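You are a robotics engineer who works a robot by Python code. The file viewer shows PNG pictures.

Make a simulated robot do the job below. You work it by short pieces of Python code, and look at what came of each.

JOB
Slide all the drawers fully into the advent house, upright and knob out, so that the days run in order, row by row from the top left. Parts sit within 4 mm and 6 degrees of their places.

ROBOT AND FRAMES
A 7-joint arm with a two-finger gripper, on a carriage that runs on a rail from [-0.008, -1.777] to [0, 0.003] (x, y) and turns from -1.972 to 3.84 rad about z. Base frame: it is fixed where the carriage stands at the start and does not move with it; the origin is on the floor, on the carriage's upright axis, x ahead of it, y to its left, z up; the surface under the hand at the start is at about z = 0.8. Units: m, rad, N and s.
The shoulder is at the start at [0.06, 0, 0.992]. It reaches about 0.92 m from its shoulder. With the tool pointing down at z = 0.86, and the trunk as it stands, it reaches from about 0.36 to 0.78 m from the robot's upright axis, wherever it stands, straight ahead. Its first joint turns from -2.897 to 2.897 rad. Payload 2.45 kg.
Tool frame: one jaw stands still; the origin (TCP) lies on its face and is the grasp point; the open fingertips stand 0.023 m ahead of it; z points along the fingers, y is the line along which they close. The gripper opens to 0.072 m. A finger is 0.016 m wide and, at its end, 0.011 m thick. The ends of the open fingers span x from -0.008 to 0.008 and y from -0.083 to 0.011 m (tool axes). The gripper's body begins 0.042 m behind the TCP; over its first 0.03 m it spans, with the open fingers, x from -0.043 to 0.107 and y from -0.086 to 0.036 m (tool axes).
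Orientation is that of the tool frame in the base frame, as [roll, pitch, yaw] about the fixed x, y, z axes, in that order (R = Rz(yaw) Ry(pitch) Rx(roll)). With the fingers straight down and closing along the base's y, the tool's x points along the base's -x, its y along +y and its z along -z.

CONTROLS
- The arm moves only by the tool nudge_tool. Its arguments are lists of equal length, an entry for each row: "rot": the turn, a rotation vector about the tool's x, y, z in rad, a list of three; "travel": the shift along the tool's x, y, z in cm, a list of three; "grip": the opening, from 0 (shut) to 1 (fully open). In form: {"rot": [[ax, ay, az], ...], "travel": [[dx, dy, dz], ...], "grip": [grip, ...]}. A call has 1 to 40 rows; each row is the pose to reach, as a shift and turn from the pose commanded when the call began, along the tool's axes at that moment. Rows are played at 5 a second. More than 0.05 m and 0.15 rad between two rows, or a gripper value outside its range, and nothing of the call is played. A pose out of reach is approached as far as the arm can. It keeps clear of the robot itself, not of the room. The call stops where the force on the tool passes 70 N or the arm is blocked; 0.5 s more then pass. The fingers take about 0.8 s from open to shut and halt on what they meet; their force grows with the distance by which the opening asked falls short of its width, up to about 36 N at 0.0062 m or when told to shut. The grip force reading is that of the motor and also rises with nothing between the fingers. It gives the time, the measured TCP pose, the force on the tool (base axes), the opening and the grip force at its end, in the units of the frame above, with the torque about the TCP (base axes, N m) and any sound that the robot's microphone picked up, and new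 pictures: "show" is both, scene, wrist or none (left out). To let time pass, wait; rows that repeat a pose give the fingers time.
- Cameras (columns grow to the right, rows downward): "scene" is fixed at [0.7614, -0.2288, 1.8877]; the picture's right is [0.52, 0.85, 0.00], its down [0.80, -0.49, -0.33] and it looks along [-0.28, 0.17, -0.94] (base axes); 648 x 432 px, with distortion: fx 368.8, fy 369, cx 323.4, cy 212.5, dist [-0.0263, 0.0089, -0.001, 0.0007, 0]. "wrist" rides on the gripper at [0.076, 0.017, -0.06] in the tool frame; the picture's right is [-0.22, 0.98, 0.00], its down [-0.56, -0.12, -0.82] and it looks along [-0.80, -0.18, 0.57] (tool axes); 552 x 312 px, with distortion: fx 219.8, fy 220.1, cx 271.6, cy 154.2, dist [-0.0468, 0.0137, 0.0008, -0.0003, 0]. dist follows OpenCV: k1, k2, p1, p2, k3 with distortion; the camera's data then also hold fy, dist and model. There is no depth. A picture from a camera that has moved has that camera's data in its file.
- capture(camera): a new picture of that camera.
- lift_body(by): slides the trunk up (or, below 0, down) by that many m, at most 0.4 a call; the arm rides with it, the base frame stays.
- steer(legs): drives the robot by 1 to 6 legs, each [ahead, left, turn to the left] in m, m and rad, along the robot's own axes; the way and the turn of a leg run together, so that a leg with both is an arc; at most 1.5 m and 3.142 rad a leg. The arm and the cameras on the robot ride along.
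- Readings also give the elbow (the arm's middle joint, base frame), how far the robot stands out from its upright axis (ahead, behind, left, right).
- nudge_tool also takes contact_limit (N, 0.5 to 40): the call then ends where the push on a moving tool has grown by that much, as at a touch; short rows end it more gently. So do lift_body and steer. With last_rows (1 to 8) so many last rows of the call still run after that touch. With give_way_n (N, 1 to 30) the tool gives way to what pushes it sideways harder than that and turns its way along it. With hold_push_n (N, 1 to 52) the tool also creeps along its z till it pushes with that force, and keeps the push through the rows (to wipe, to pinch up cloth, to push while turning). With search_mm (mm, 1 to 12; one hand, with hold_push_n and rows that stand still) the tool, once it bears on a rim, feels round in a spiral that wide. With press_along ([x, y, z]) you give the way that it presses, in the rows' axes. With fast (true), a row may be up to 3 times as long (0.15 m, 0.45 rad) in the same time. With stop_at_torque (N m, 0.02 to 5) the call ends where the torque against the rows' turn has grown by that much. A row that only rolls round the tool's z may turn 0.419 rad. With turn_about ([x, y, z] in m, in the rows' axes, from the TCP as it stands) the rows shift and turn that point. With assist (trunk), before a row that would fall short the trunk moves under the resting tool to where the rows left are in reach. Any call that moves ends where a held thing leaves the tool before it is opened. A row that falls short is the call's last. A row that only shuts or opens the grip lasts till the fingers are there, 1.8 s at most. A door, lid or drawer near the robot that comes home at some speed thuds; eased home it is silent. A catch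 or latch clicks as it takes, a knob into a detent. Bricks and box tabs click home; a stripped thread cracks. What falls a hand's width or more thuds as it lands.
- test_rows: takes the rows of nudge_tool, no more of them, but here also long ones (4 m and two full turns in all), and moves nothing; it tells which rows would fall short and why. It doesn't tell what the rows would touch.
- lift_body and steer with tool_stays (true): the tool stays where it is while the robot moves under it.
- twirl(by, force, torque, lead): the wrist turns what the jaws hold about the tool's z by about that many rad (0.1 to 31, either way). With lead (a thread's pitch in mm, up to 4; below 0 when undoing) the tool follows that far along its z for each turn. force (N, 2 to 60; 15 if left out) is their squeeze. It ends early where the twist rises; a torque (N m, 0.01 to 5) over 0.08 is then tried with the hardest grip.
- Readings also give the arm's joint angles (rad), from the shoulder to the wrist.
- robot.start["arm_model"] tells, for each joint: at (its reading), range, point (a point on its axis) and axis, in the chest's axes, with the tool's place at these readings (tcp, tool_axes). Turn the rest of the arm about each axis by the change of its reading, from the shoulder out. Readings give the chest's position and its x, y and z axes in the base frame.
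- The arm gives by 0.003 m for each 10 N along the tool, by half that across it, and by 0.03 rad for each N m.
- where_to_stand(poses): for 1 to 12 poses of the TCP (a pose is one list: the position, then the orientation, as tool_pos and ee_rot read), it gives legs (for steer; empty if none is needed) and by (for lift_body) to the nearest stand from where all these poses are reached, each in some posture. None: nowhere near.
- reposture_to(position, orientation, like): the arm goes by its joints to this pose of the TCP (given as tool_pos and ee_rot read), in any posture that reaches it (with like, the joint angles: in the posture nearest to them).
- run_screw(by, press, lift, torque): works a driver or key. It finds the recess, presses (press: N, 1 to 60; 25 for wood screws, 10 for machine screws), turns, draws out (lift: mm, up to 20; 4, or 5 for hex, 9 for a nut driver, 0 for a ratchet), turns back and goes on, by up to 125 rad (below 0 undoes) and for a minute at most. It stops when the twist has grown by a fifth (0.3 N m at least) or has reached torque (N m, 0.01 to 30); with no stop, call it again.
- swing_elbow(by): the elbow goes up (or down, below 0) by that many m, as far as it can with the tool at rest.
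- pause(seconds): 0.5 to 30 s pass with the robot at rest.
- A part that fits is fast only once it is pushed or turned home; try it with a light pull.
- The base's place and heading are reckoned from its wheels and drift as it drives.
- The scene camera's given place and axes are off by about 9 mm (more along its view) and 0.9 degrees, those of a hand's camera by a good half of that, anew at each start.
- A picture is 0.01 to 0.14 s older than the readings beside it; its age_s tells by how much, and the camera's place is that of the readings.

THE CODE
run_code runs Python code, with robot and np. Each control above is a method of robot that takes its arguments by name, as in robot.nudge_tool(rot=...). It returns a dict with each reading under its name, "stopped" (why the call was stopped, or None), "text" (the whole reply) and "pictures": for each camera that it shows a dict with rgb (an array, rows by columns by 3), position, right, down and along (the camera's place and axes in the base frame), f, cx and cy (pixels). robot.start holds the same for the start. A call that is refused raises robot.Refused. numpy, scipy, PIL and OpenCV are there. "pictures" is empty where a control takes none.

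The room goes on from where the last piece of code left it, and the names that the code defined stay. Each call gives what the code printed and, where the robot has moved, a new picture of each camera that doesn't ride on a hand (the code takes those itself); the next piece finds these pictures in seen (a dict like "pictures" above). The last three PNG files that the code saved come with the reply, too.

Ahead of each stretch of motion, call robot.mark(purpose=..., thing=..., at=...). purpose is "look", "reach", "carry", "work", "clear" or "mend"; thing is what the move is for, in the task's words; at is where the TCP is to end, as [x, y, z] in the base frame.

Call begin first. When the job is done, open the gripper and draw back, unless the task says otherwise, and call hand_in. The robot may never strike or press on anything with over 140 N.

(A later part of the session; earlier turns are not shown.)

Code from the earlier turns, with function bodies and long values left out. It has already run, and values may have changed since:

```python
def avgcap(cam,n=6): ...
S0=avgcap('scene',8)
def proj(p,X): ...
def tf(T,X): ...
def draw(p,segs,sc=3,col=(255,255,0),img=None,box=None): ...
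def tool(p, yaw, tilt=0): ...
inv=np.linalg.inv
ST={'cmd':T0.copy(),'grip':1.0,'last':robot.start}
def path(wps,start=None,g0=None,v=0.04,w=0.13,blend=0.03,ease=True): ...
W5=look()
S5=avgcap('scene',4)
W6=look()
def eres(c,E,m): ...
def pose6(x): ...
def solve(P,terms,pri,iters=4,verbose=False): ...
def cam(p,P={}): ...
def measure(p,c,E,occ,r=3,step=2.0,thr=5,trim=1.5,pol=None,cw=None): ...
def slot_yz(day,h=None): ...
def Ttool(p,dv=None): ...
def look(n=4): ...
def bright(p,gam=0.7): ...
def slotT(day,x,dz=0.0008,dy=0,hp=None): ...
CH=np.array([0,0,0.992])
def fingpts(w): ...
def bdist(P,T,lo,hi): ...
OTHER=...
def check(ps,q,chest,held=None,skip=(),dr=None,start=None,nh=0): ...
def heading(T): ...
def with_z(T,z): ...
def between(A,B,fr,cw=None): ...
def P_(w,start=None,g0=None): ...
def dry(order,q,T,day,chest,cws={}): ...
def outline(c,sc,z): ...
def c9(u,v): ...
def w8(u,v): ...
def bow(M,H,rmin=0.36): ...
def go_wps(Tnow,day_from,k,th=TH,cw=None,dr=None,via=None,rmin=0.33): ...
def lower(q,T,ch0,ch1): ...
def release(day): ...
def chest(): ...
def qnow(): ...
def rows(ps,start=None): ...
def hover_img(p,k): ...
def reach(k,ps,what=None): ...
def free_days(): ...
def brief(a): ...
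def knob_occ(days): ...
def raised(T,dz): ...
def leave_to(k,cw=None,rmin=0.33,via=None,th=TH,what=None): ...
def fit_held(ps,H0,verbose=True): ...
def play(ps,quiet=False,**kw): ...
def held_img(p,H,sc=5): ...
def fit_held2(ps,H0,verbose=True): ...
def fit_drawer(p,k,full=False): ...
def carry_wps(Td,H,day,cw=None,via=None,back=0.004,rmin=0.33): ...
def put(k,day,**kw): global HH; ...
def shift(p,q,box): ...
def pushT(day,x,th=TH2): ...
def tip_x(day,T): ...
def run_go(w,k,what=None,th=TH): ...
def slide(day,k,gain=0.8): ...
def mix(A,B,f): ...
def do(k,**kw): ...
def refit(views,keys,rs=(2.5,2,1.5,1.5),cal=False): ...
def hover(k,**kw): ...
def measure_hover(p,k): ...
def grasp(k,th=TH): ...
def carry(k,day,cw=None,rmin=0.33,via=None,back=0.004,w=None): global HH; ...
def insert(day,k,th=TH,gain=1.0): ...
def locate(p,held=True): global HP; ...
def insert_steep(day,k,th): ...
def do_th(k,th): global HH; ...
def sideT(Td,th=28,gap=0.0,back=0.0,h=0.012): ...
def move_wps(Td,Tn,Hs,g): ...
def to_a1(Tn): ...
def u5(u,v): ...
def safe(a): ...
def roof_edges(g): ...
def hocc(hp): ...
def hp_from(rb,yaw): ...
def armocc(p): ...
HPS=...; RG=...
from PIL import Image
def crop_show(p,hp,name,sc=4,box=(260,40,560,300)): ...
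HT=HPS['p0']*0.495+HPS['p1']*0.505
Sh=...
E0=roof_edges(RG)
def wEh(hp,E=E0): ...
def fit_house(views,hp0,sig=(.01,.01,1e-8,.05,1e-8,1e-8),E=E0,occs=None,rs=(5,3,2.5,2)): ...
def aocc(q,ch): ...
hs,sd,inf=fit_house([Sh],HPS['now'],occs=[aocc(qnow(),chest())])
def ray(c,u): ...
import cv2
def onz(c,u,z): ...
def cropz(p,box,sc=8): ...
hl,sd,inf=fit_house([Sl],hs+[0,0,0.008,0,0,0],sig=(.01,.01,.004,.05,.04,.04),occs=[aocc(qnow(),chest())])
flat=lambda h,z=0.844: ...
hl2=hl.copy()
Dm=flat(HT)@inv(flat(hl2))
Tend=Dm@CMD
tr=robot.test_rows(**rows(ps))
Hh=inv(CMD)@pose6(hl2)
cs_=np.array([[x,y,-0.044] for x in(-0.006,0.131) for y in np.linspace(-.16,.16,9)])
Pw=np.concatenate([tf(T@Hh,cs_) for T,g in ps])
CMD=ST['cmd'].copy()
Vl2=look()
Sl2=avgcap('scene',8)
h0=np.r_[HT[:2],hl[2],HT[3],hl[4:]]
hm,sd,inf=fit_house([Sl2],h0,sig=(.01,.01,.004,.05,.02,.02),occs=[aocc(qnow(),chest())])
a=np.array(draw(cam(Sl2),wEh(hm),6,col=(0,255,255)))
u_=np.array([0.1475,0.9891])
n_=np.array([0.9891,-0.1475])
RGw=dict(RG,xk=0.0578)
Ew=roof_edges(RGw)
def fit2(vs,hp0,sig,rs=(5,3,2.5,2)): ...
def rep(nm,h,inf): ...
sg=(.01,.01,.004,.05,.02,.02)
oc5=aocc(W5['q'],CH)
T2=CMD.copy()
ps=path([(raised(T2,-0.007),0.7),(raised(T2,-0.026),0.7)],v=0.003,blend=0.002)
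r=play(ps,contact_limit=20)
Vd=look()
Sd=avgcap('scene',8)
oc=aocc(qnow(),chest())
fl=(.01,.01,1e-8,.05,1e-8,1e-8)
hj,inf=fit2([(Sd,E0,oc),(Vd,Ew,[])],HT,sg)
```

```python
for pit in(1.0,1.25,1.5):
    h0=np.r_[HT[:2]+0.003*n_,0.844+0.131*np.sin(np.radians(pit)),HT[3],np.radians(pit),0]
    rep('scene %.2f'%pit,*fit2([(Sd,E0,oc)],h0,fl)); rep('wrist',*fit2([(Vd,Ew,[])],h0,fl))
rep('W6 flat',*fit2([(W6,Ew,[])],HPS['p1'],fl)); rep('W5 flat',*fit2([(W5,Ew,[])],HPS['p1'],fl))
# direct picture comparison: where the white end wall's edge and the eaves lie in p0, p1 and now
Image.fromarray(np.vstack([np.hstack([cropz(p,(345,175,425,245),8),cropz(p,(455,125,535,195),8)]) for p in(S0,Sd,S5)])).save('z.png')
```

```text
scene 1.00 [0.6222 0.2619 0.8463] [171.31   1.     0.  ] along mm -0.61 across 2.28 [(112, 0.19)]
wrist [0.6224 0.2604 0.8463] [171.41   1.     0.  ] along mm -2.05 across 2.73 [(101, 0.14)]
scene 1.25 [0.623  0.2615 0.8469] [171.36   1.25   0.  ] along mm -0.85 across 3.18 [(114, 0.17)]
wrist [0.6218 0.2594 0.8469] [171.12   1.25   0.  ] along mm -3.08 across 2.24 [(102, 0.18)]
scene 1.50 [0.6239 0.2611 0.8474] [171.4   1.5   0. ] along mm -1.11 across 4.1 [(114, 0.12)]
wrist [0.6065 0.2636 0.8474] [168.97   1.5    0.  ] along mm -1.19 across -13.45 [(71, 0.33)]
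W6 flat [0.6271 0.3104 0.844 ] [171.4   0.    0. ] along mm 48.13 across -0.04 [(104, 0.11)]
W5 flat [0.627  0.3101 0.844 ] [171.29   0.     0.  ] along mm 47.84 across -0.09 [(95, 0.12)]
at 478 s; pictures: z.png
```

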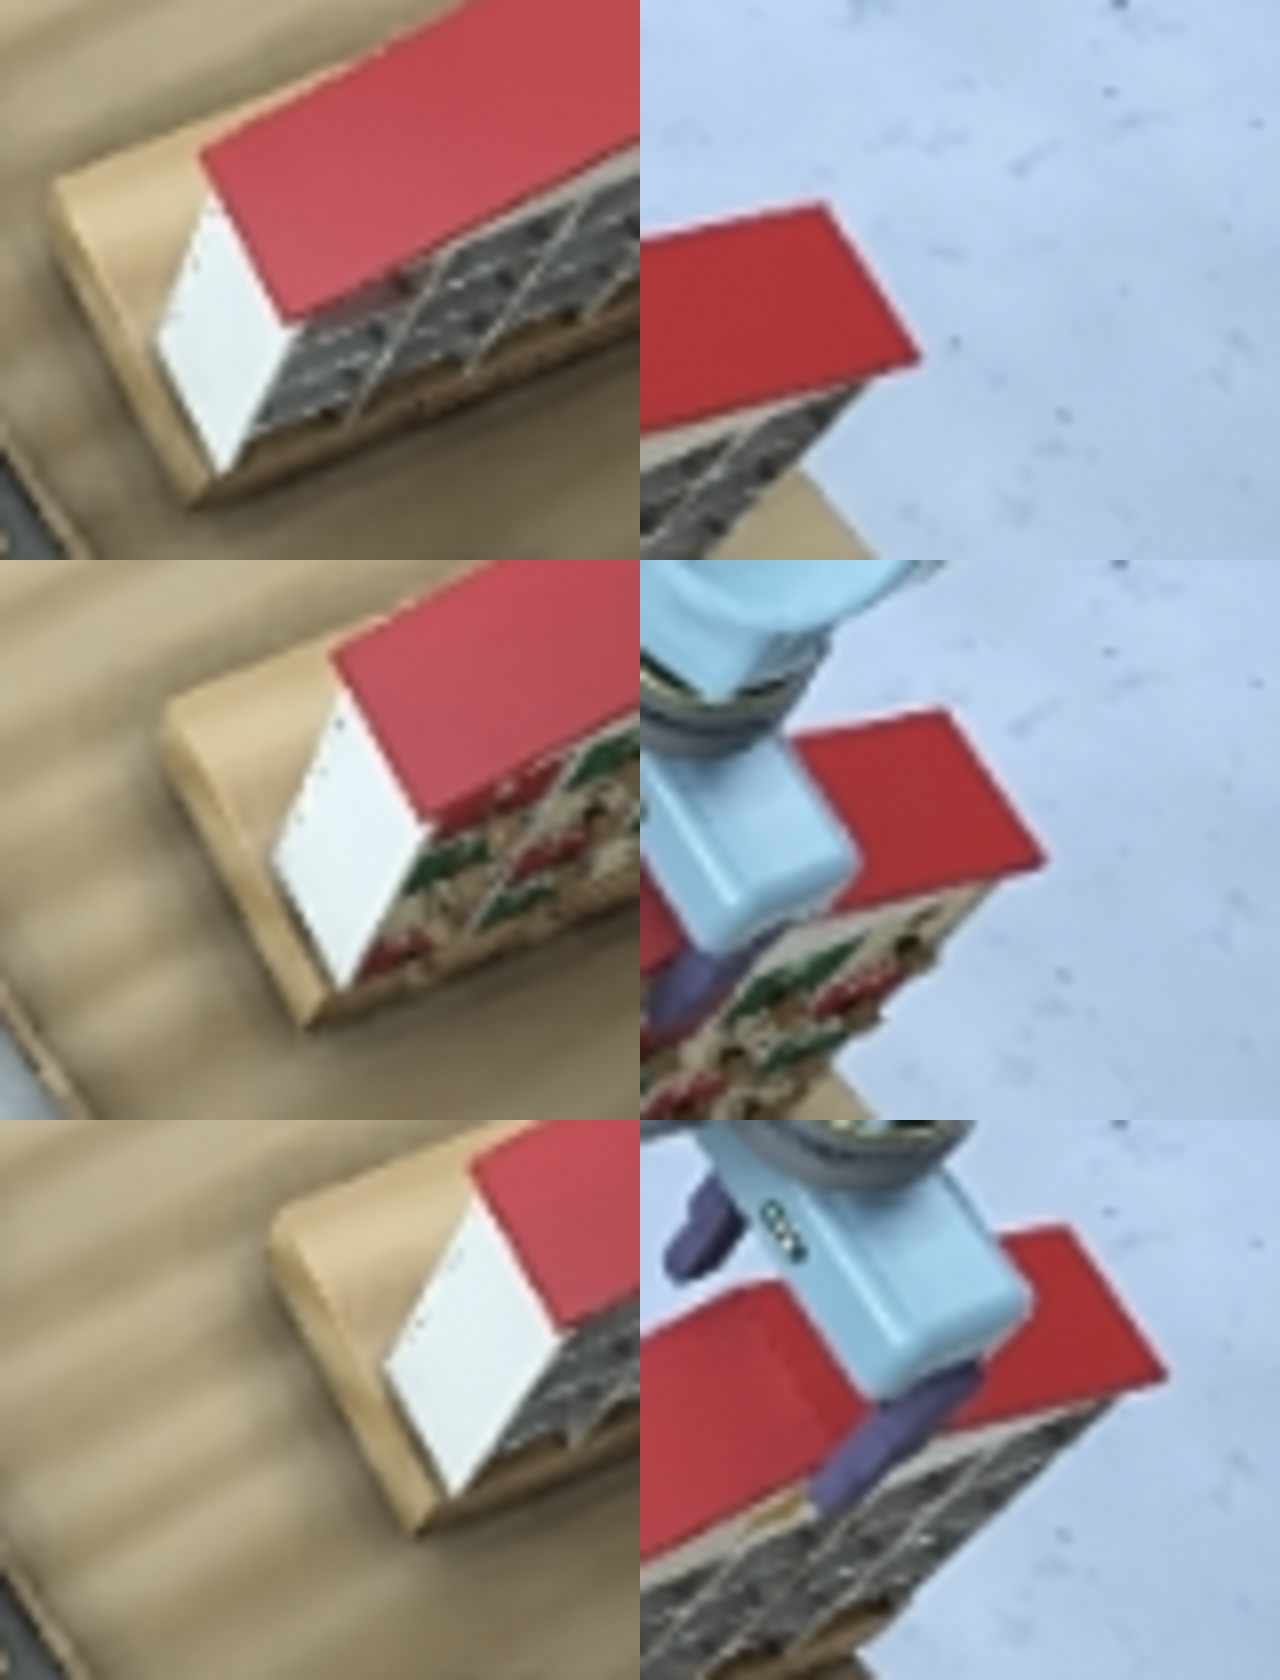

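```python
Tc=ST['cmd'].copy()
def sh(al,ac,dz): T=Tc.copy(); T[:2,3]+=al*u_+ac*n_; T[2,3]+=dz; return (T,0.7)
ps=[sh(.0006,0,.001),sh(.0011,0,.0012),sh(.0011,0,0),sh(.001,.0008,-.002),sh(.001,.002,-.004),sh(.001,.003,-.006),sh(.001,.0036,-.0078),sh(.001,.004,-.0088)]
robot.mark(purpose='carry',thing='advent house',at=(ps[-1][0][:3,3]+[0,0,0.006]).round(4).tolist())
r=play(ps); print(r['ee_rot'],r['moment'])
CMD3=ST['cmd'].copy()
Vd=look(); Sd=avgcap('scene',8); oc=aocc(qnow(),chest())
rep('flat scene',*fit2([(Sd,E0,oc)],HT,fl)); rep('scene6',*fit2([(Sd,E0,oc)],HT,sg))
hj,inf=fit2([(Sd,E0,oc),(Vd,Ew,[])],HT,sg); rep('joint',hj,inf); rep('wrist',*fit2([(Vd,Ew,[])],hj,sg))
Image.fromarray(np.array(draw(cam(Vd),wEh(hj,Ew),2,col=(0,255,255)))).save('w.png')
```

```text
t 480.0 pos [0.5625, 0.2724, 1.0835] err mm [-1.2  1.5  9.4] F [4.9, 2.4, -1.9] w 0.0628 gf 35.5 q [-0.323, 0.569, 0.297, 1.257, -0.637, 1.595, -1.281] 
[-3.14, 0.002, -1.721] [0.05, 0.67, 0.02]
flat scene [0.622  0.2634 0.844 ] [171.31   0.     0.  ] along mm 0.9 across 1.86 [(109, 0.2)]
scene6 [0.624  0.2635 0.843 ] [171.32   0.71  -0.01] along mm 1.3 across 3.86 [(111, 0.19)]
joint [0.623  0.2631 0.846 ] [171.54   0.29  -0.07] along mm 0.74 across 2.91 [(111, 0.22), (102, 0.09)]
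wrist [0.6225 0.263  0.8461] [171.34   0.65  -0.07] along mm 0.56 across 2.48 [(102, 0.08)]
at 480 s; pictures: scene, w.png
```

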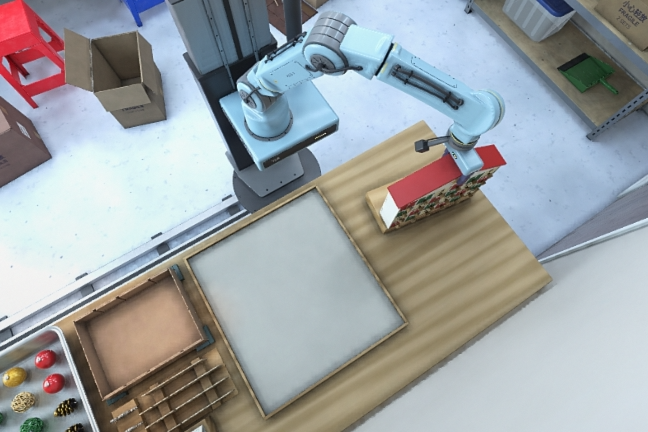

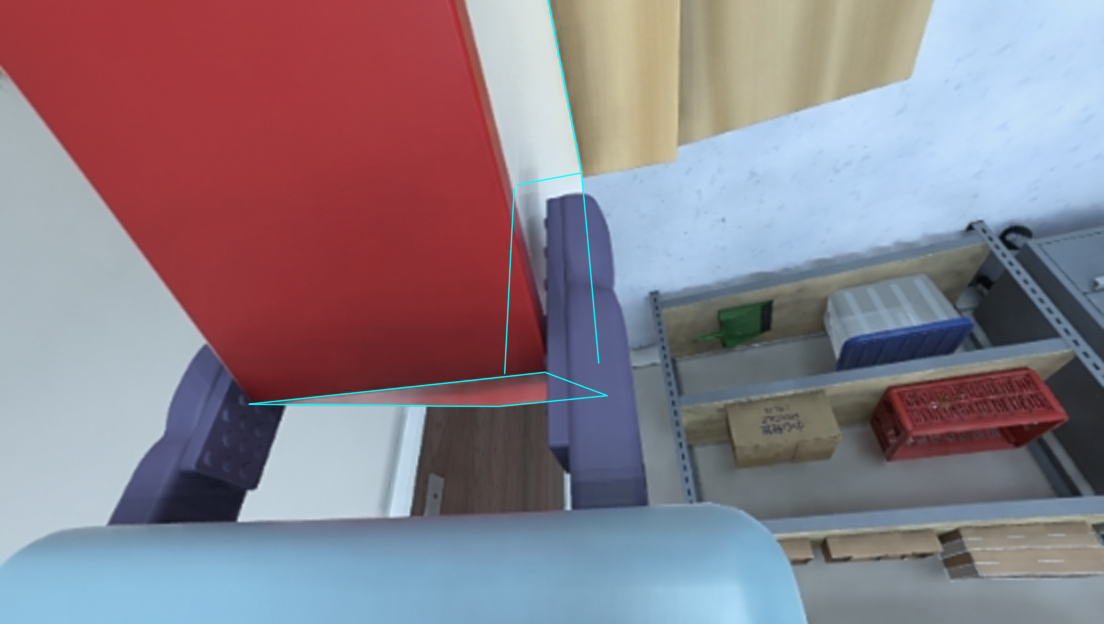

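```python
Tc=ST['cmd'].copy()
def sh(al,ac,dz,g): T=Tc.copy(); T[:2,3]+=al*u_+ac*n_; T[2,3]+=dz; return (T,g)
ps=[sh(0,.0012,-.0005,0.7),sh(0,.002,-.0008,0.76),sh(0,.002,0,0.82),sh(0,.0015,.002,0.87),sh(0,.0005,.005,0.915),sh(0,-.0008,.008,0.957),sh(0,-.0015,.009,1.0),sh(0,-.0015,.009,1.0)]
robot.mark(purpose='clear',thing='advent house',at=Tc[:3,3].round(4).tolist())
r=play(ps); print(r['ee_rot'],r['moment'],[l for l in r['text'].split('\n') if 'sound' in l or 'thud' in l])
Vo=look(); So=avgcap('scene',8); oc=aocc(qnow(),chest())
hf,inf=fit2([(So,E0,oc)],HT,fl); rep('flat scene',hf,inf); rep('scene6',*fit2([(So,E0,oc)],HT,sg))
hw,inf=fit2([(Vo,Ew,[])],hf,fl); rep('wrist',hw,inf)
print(tf(inv(Ttool(Vo))@pose6(hw),np.array([[RG['xf'],0,RG['zr']],[0.0572,0,RG['zr']]])).round(4))
Image.fromarray(np.array(draw(cam(Vo),wEh(hw,Ew),2,col=(0,255,255)))).save('w.png')
```

```text
t 482.4 pos [0.5606, 0.2714, 1.0826] err mm [-0.5 -0.9 -9.9] F [0.2, 0.4, 0.2] w 0.0716 gf 0.1 q [-0.325, 0.564, 0.297, 1.269, -0.635, 1.581, -1.272] 
[-3.132, -0.001, -1.719] [-0.02, 0.01, 0.01] []
flat scene [0.6237 0.2628 0.844 ] [171.37   0.     0.  ] along mm 0.51 across 3.7 [(112, 0.23)]
scene6 [0.6247 0.2629 0.8431] [171.36   0.36   0.03] along mm 0.75 across 4.61 [(113, 0.18)]
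wrist [0.6233 0.2629 0.844 ] [171.64   0.     0.  ] along mm 0.62 across 3.18 [(107, 0.14)]
[[-0.0011 -0.0689 -0.0133]
 [-0.0009 -0.0061 -0.0138]]
at 482 s; pictures: scene, w.png
```

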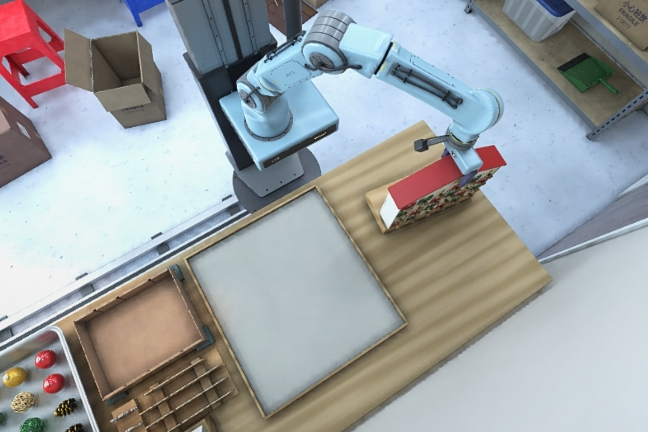

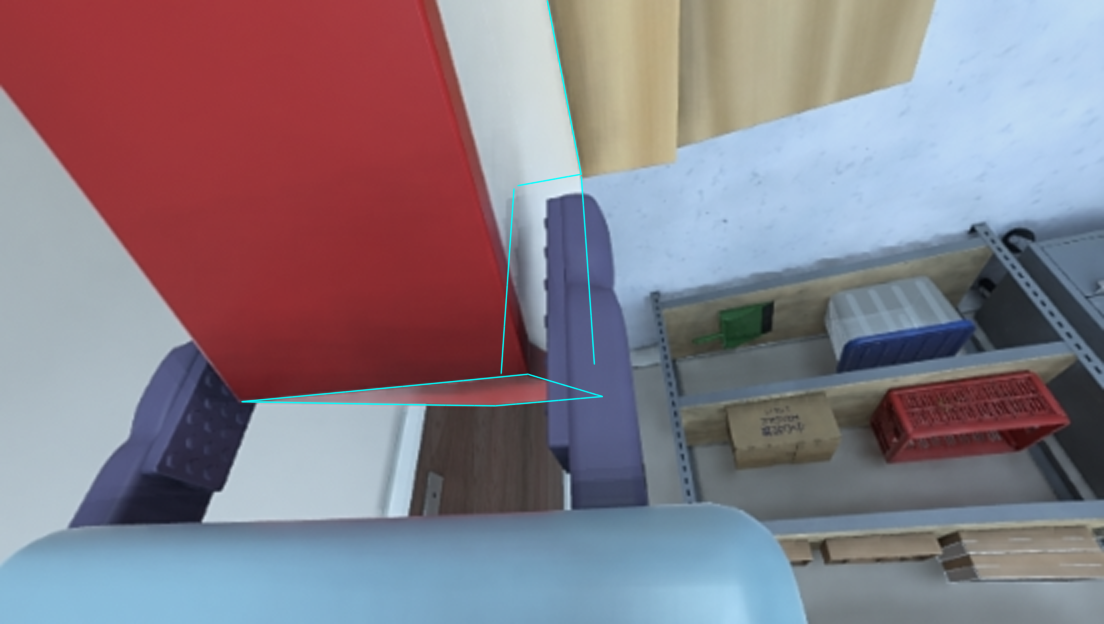

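```python
HP=hf.copy()
Tc=ST['cmd'].copy(); T1=raised(Tc,0.05); T1[:2,3]+=0.0012*n_
T0=raised(Tc,0.008); T0[:2,3]+=0.0012*n_
T2=raised(T1,0.035); T2[:2,3]+=[-0.02,-0.012]
T3=tool([0.43,0.18,1.19],70)
ps=path([(T0,1.0),(T1,1.0),(T2,1.0),(T3,1.0)],v=0.025,w=0.1,blend=0.012)
q2,a=check(ps,qnow(),chest()); print(q2.round(2),a)
print([ (tf(inv(Tc),T[None,:3,3])[0]*1e3).round(1).tolist() for T,g in ps[:5]])
robot.mark(purpose='clear',thing='advent house',at=T3[:3,3].round(4).tolist())
r=play(ps)
Se=avgcap('scene',16); Ve=look(); oc=aocc(qnow(),chest())
he,inf=fit2([(Se,E0,oc)],hf,fl); rep('flat scene',he,inf); rep('scene6',*fit2([(Se,E0,oc)],hf,sg))
for nm,p,h0,o in(('p0',S0,HPS['p0'],[]),('p1',S5,HPS['p1'],oc5)):
    hh,_=fit2([(p,E0,o)],h0,fl); print(nm,'distance mm',np.linalg.norm(hh[:2]-he[:2]).round(4)*1e3,'turn deg',np.degrees(hh[3]-he[3]).round(2))
HP=he.copy()
kn=np.array([[(slotT(d,0,0)@np.array([0,0,0.0118,1]))[:3],(slotT(d,0,0)@np.array([-0.0125,0,0.0118,1]))[:3]] for d in range(1,25)])
sc=12; a=np.array(draw(cam(Se),kn,sc,col=(0,255,255)))
box=(385,160,510,240)
Image.fromarray(np.vstack([cropz(Se,box,sc),a[box[1]*sc:box[3]*sc,box[0]*sc:box[2]*sc]])).save('z.png')
```

```text
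[-0.23  0.12  0.26  1.6  -0.55  1.72 -1.26] {'cam': (0.094, 'house'), 'body': (0.092, 'house'), 'fing': (0.027, 'house'), 'upper': (0.261, 'table'), 'fore': (0.111, 'roof'), 'wrist': (0.091, 'roof'), 'lim': (0.97, 'j4'), 'elb': 1.14, 'j6': 1.62, 'dq': 0.09, 'rows': 11}
[[-0.0, -1.1, -11.4], [-0.0, -1.5, -34.6], [2.9, 1.8, -56.5], [11.0, 11.4, -76.0], [23.2, 24.7, -87.2]]
t 485.0 pos [0.4307, 0.1808, 1.1925] err mm [0.7 0.8 2.5] F [1.4, -0.5, 0.0] w 0.0716 gf 0.2 q [-0.23, 0.124, 0.257, 1.583, -0.559, 1.73, -1.271] 
flat scene [0.6237 0.2628 0.844 ] [171.35   0.     0.  ] along mm 0.58 across 3.68 [(182, 0.19)]
scene6 [0.6248 0.2627 0.8437] [171.35   0.33   0.05] along mm 0.62 across 4.75 [(184, 0.16)]
p0 distance mm 49.3 turn deg 0.18
p1 distance mm 47.6 turn deg 0.09
at 485 s; pictures: scene, z.png
```

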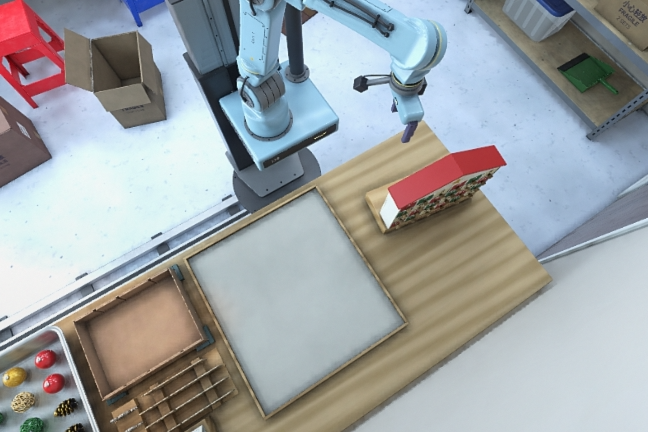

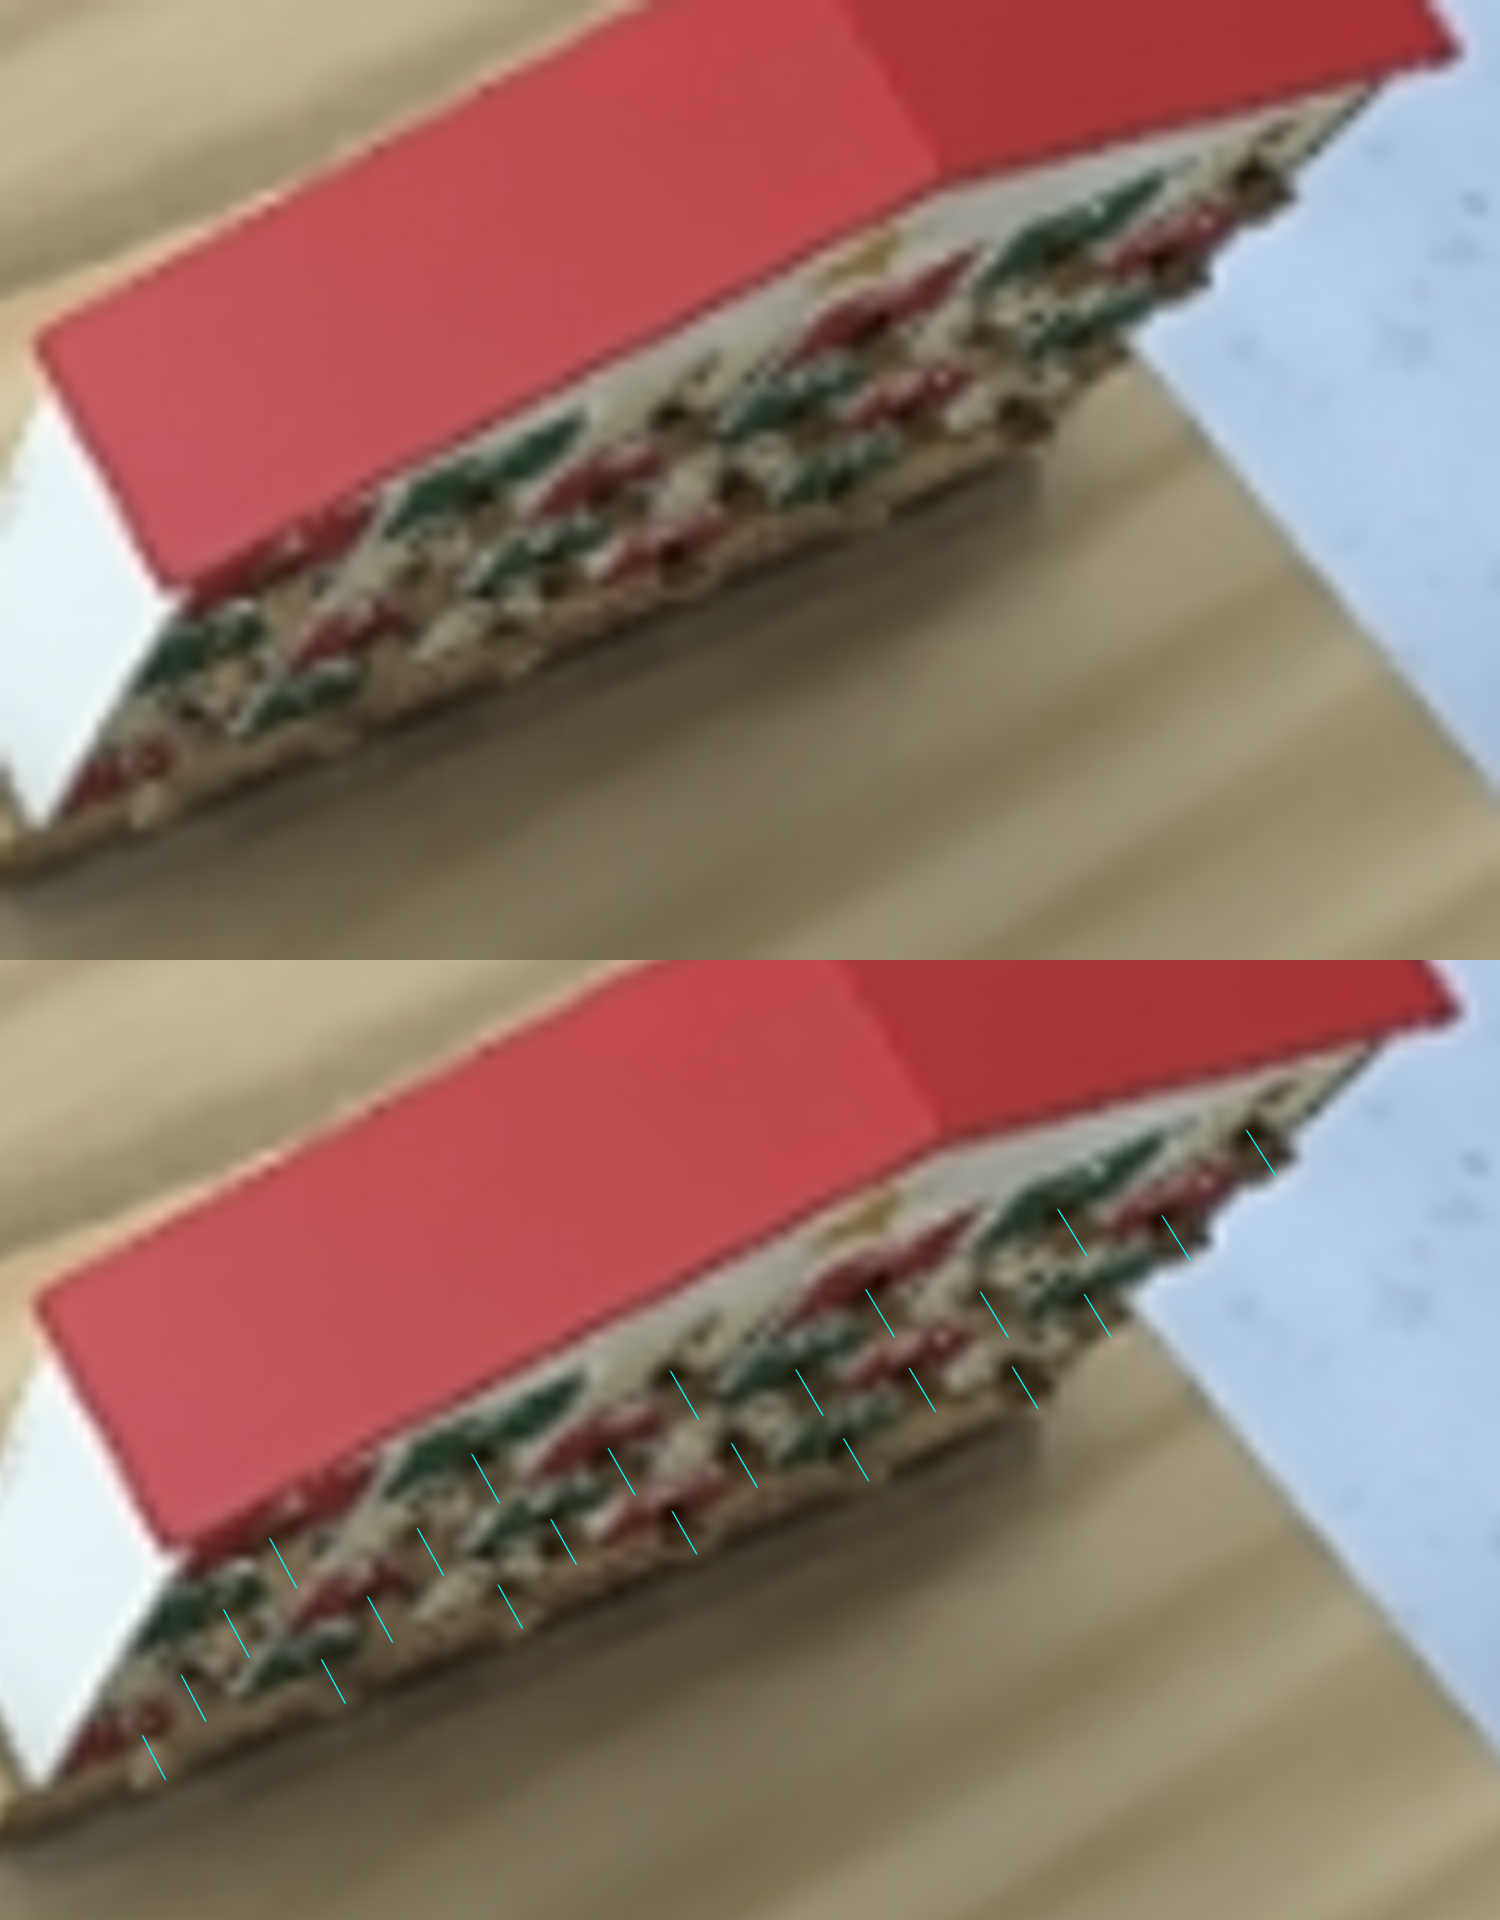

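```python
def rect(p,hp,x=0.0,s=3500):
    ys=np.arange(0.165,-0.165,-1/s); zs=np.arange(0.21,-0.04,-1/s); Yg,Zg=np.meshgrid(ys,zs)
    Pw=tf(pose6(hp),np.c_[np.full(Yg.size,x),Yg.ravel(),Zg.ravel()]); u=proj(cam(p),Pw).reshape(*Yg.shape,2).astype(np.float32)
    im=np.ascontiguousarray(cv2.remap(bright(p,0.7).astype(np.uint8),u[...,0],u[...,1],cv2.INTER_CUBIC))
    for d in range(1,25):
        y,z=slot_yz(d); cv2.rectangle(im,(int((0.165-y-0.022)*s),int((0.21-z-0.041)*s)),(int((0.165-y+0.022)*s),int((0.21-z)*s)),(0,255,255),1)
    return im
Image.fromarray(np.vstack([rect(Se,he),rect(Sh,hs)])).save('rect.png')
Image.fromarray(np.hstack([S0['rgb'],Se['rgb']])).save('cmp.png')
```

```text
at 485 s; pictures: rect.png, cmp.png
```

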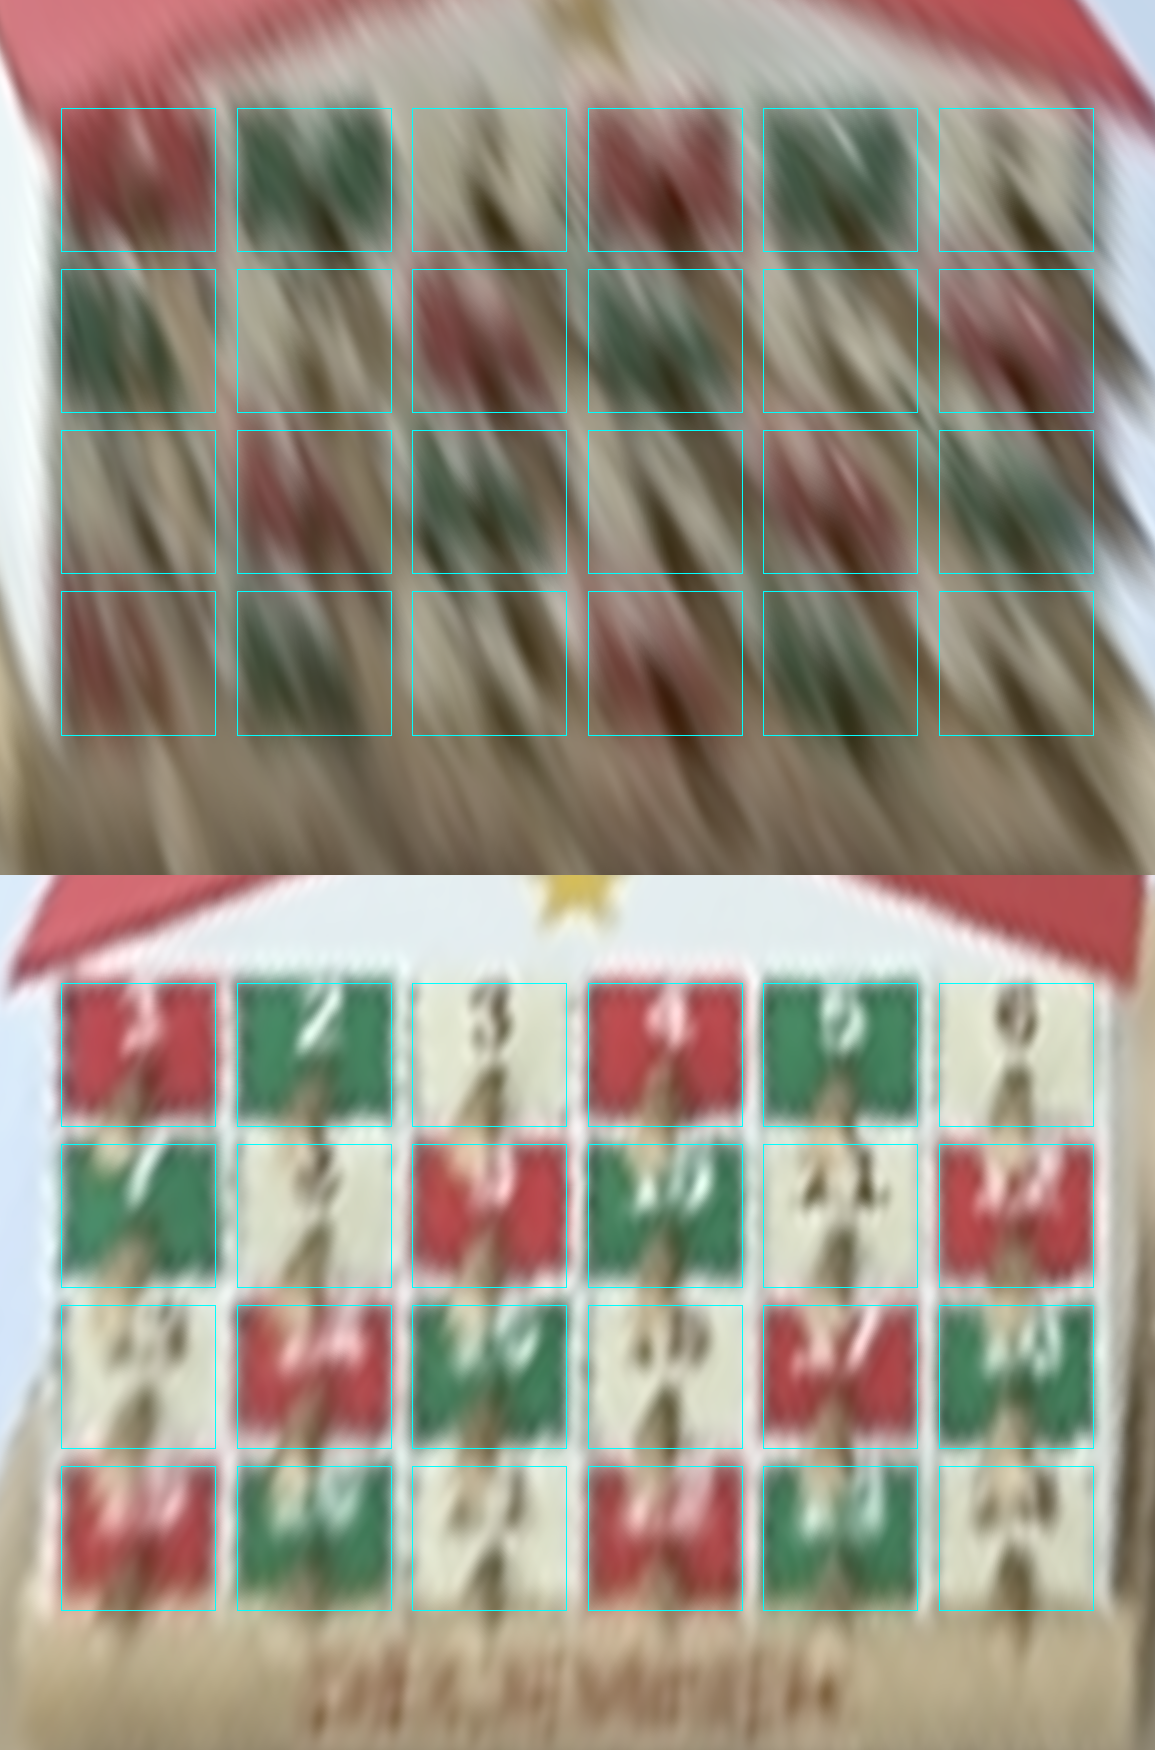

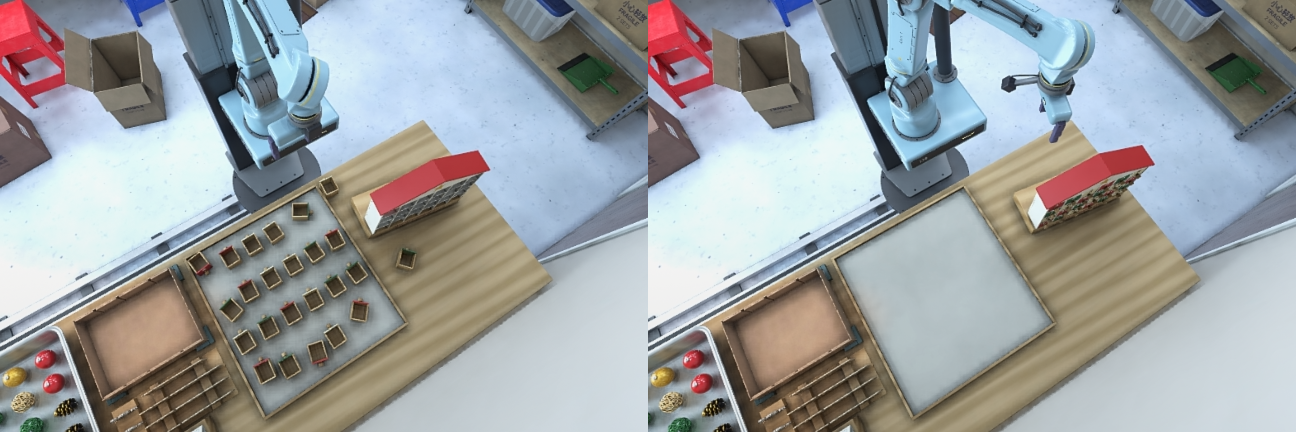

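Request:
hand_in()

```text
Handed in.
```

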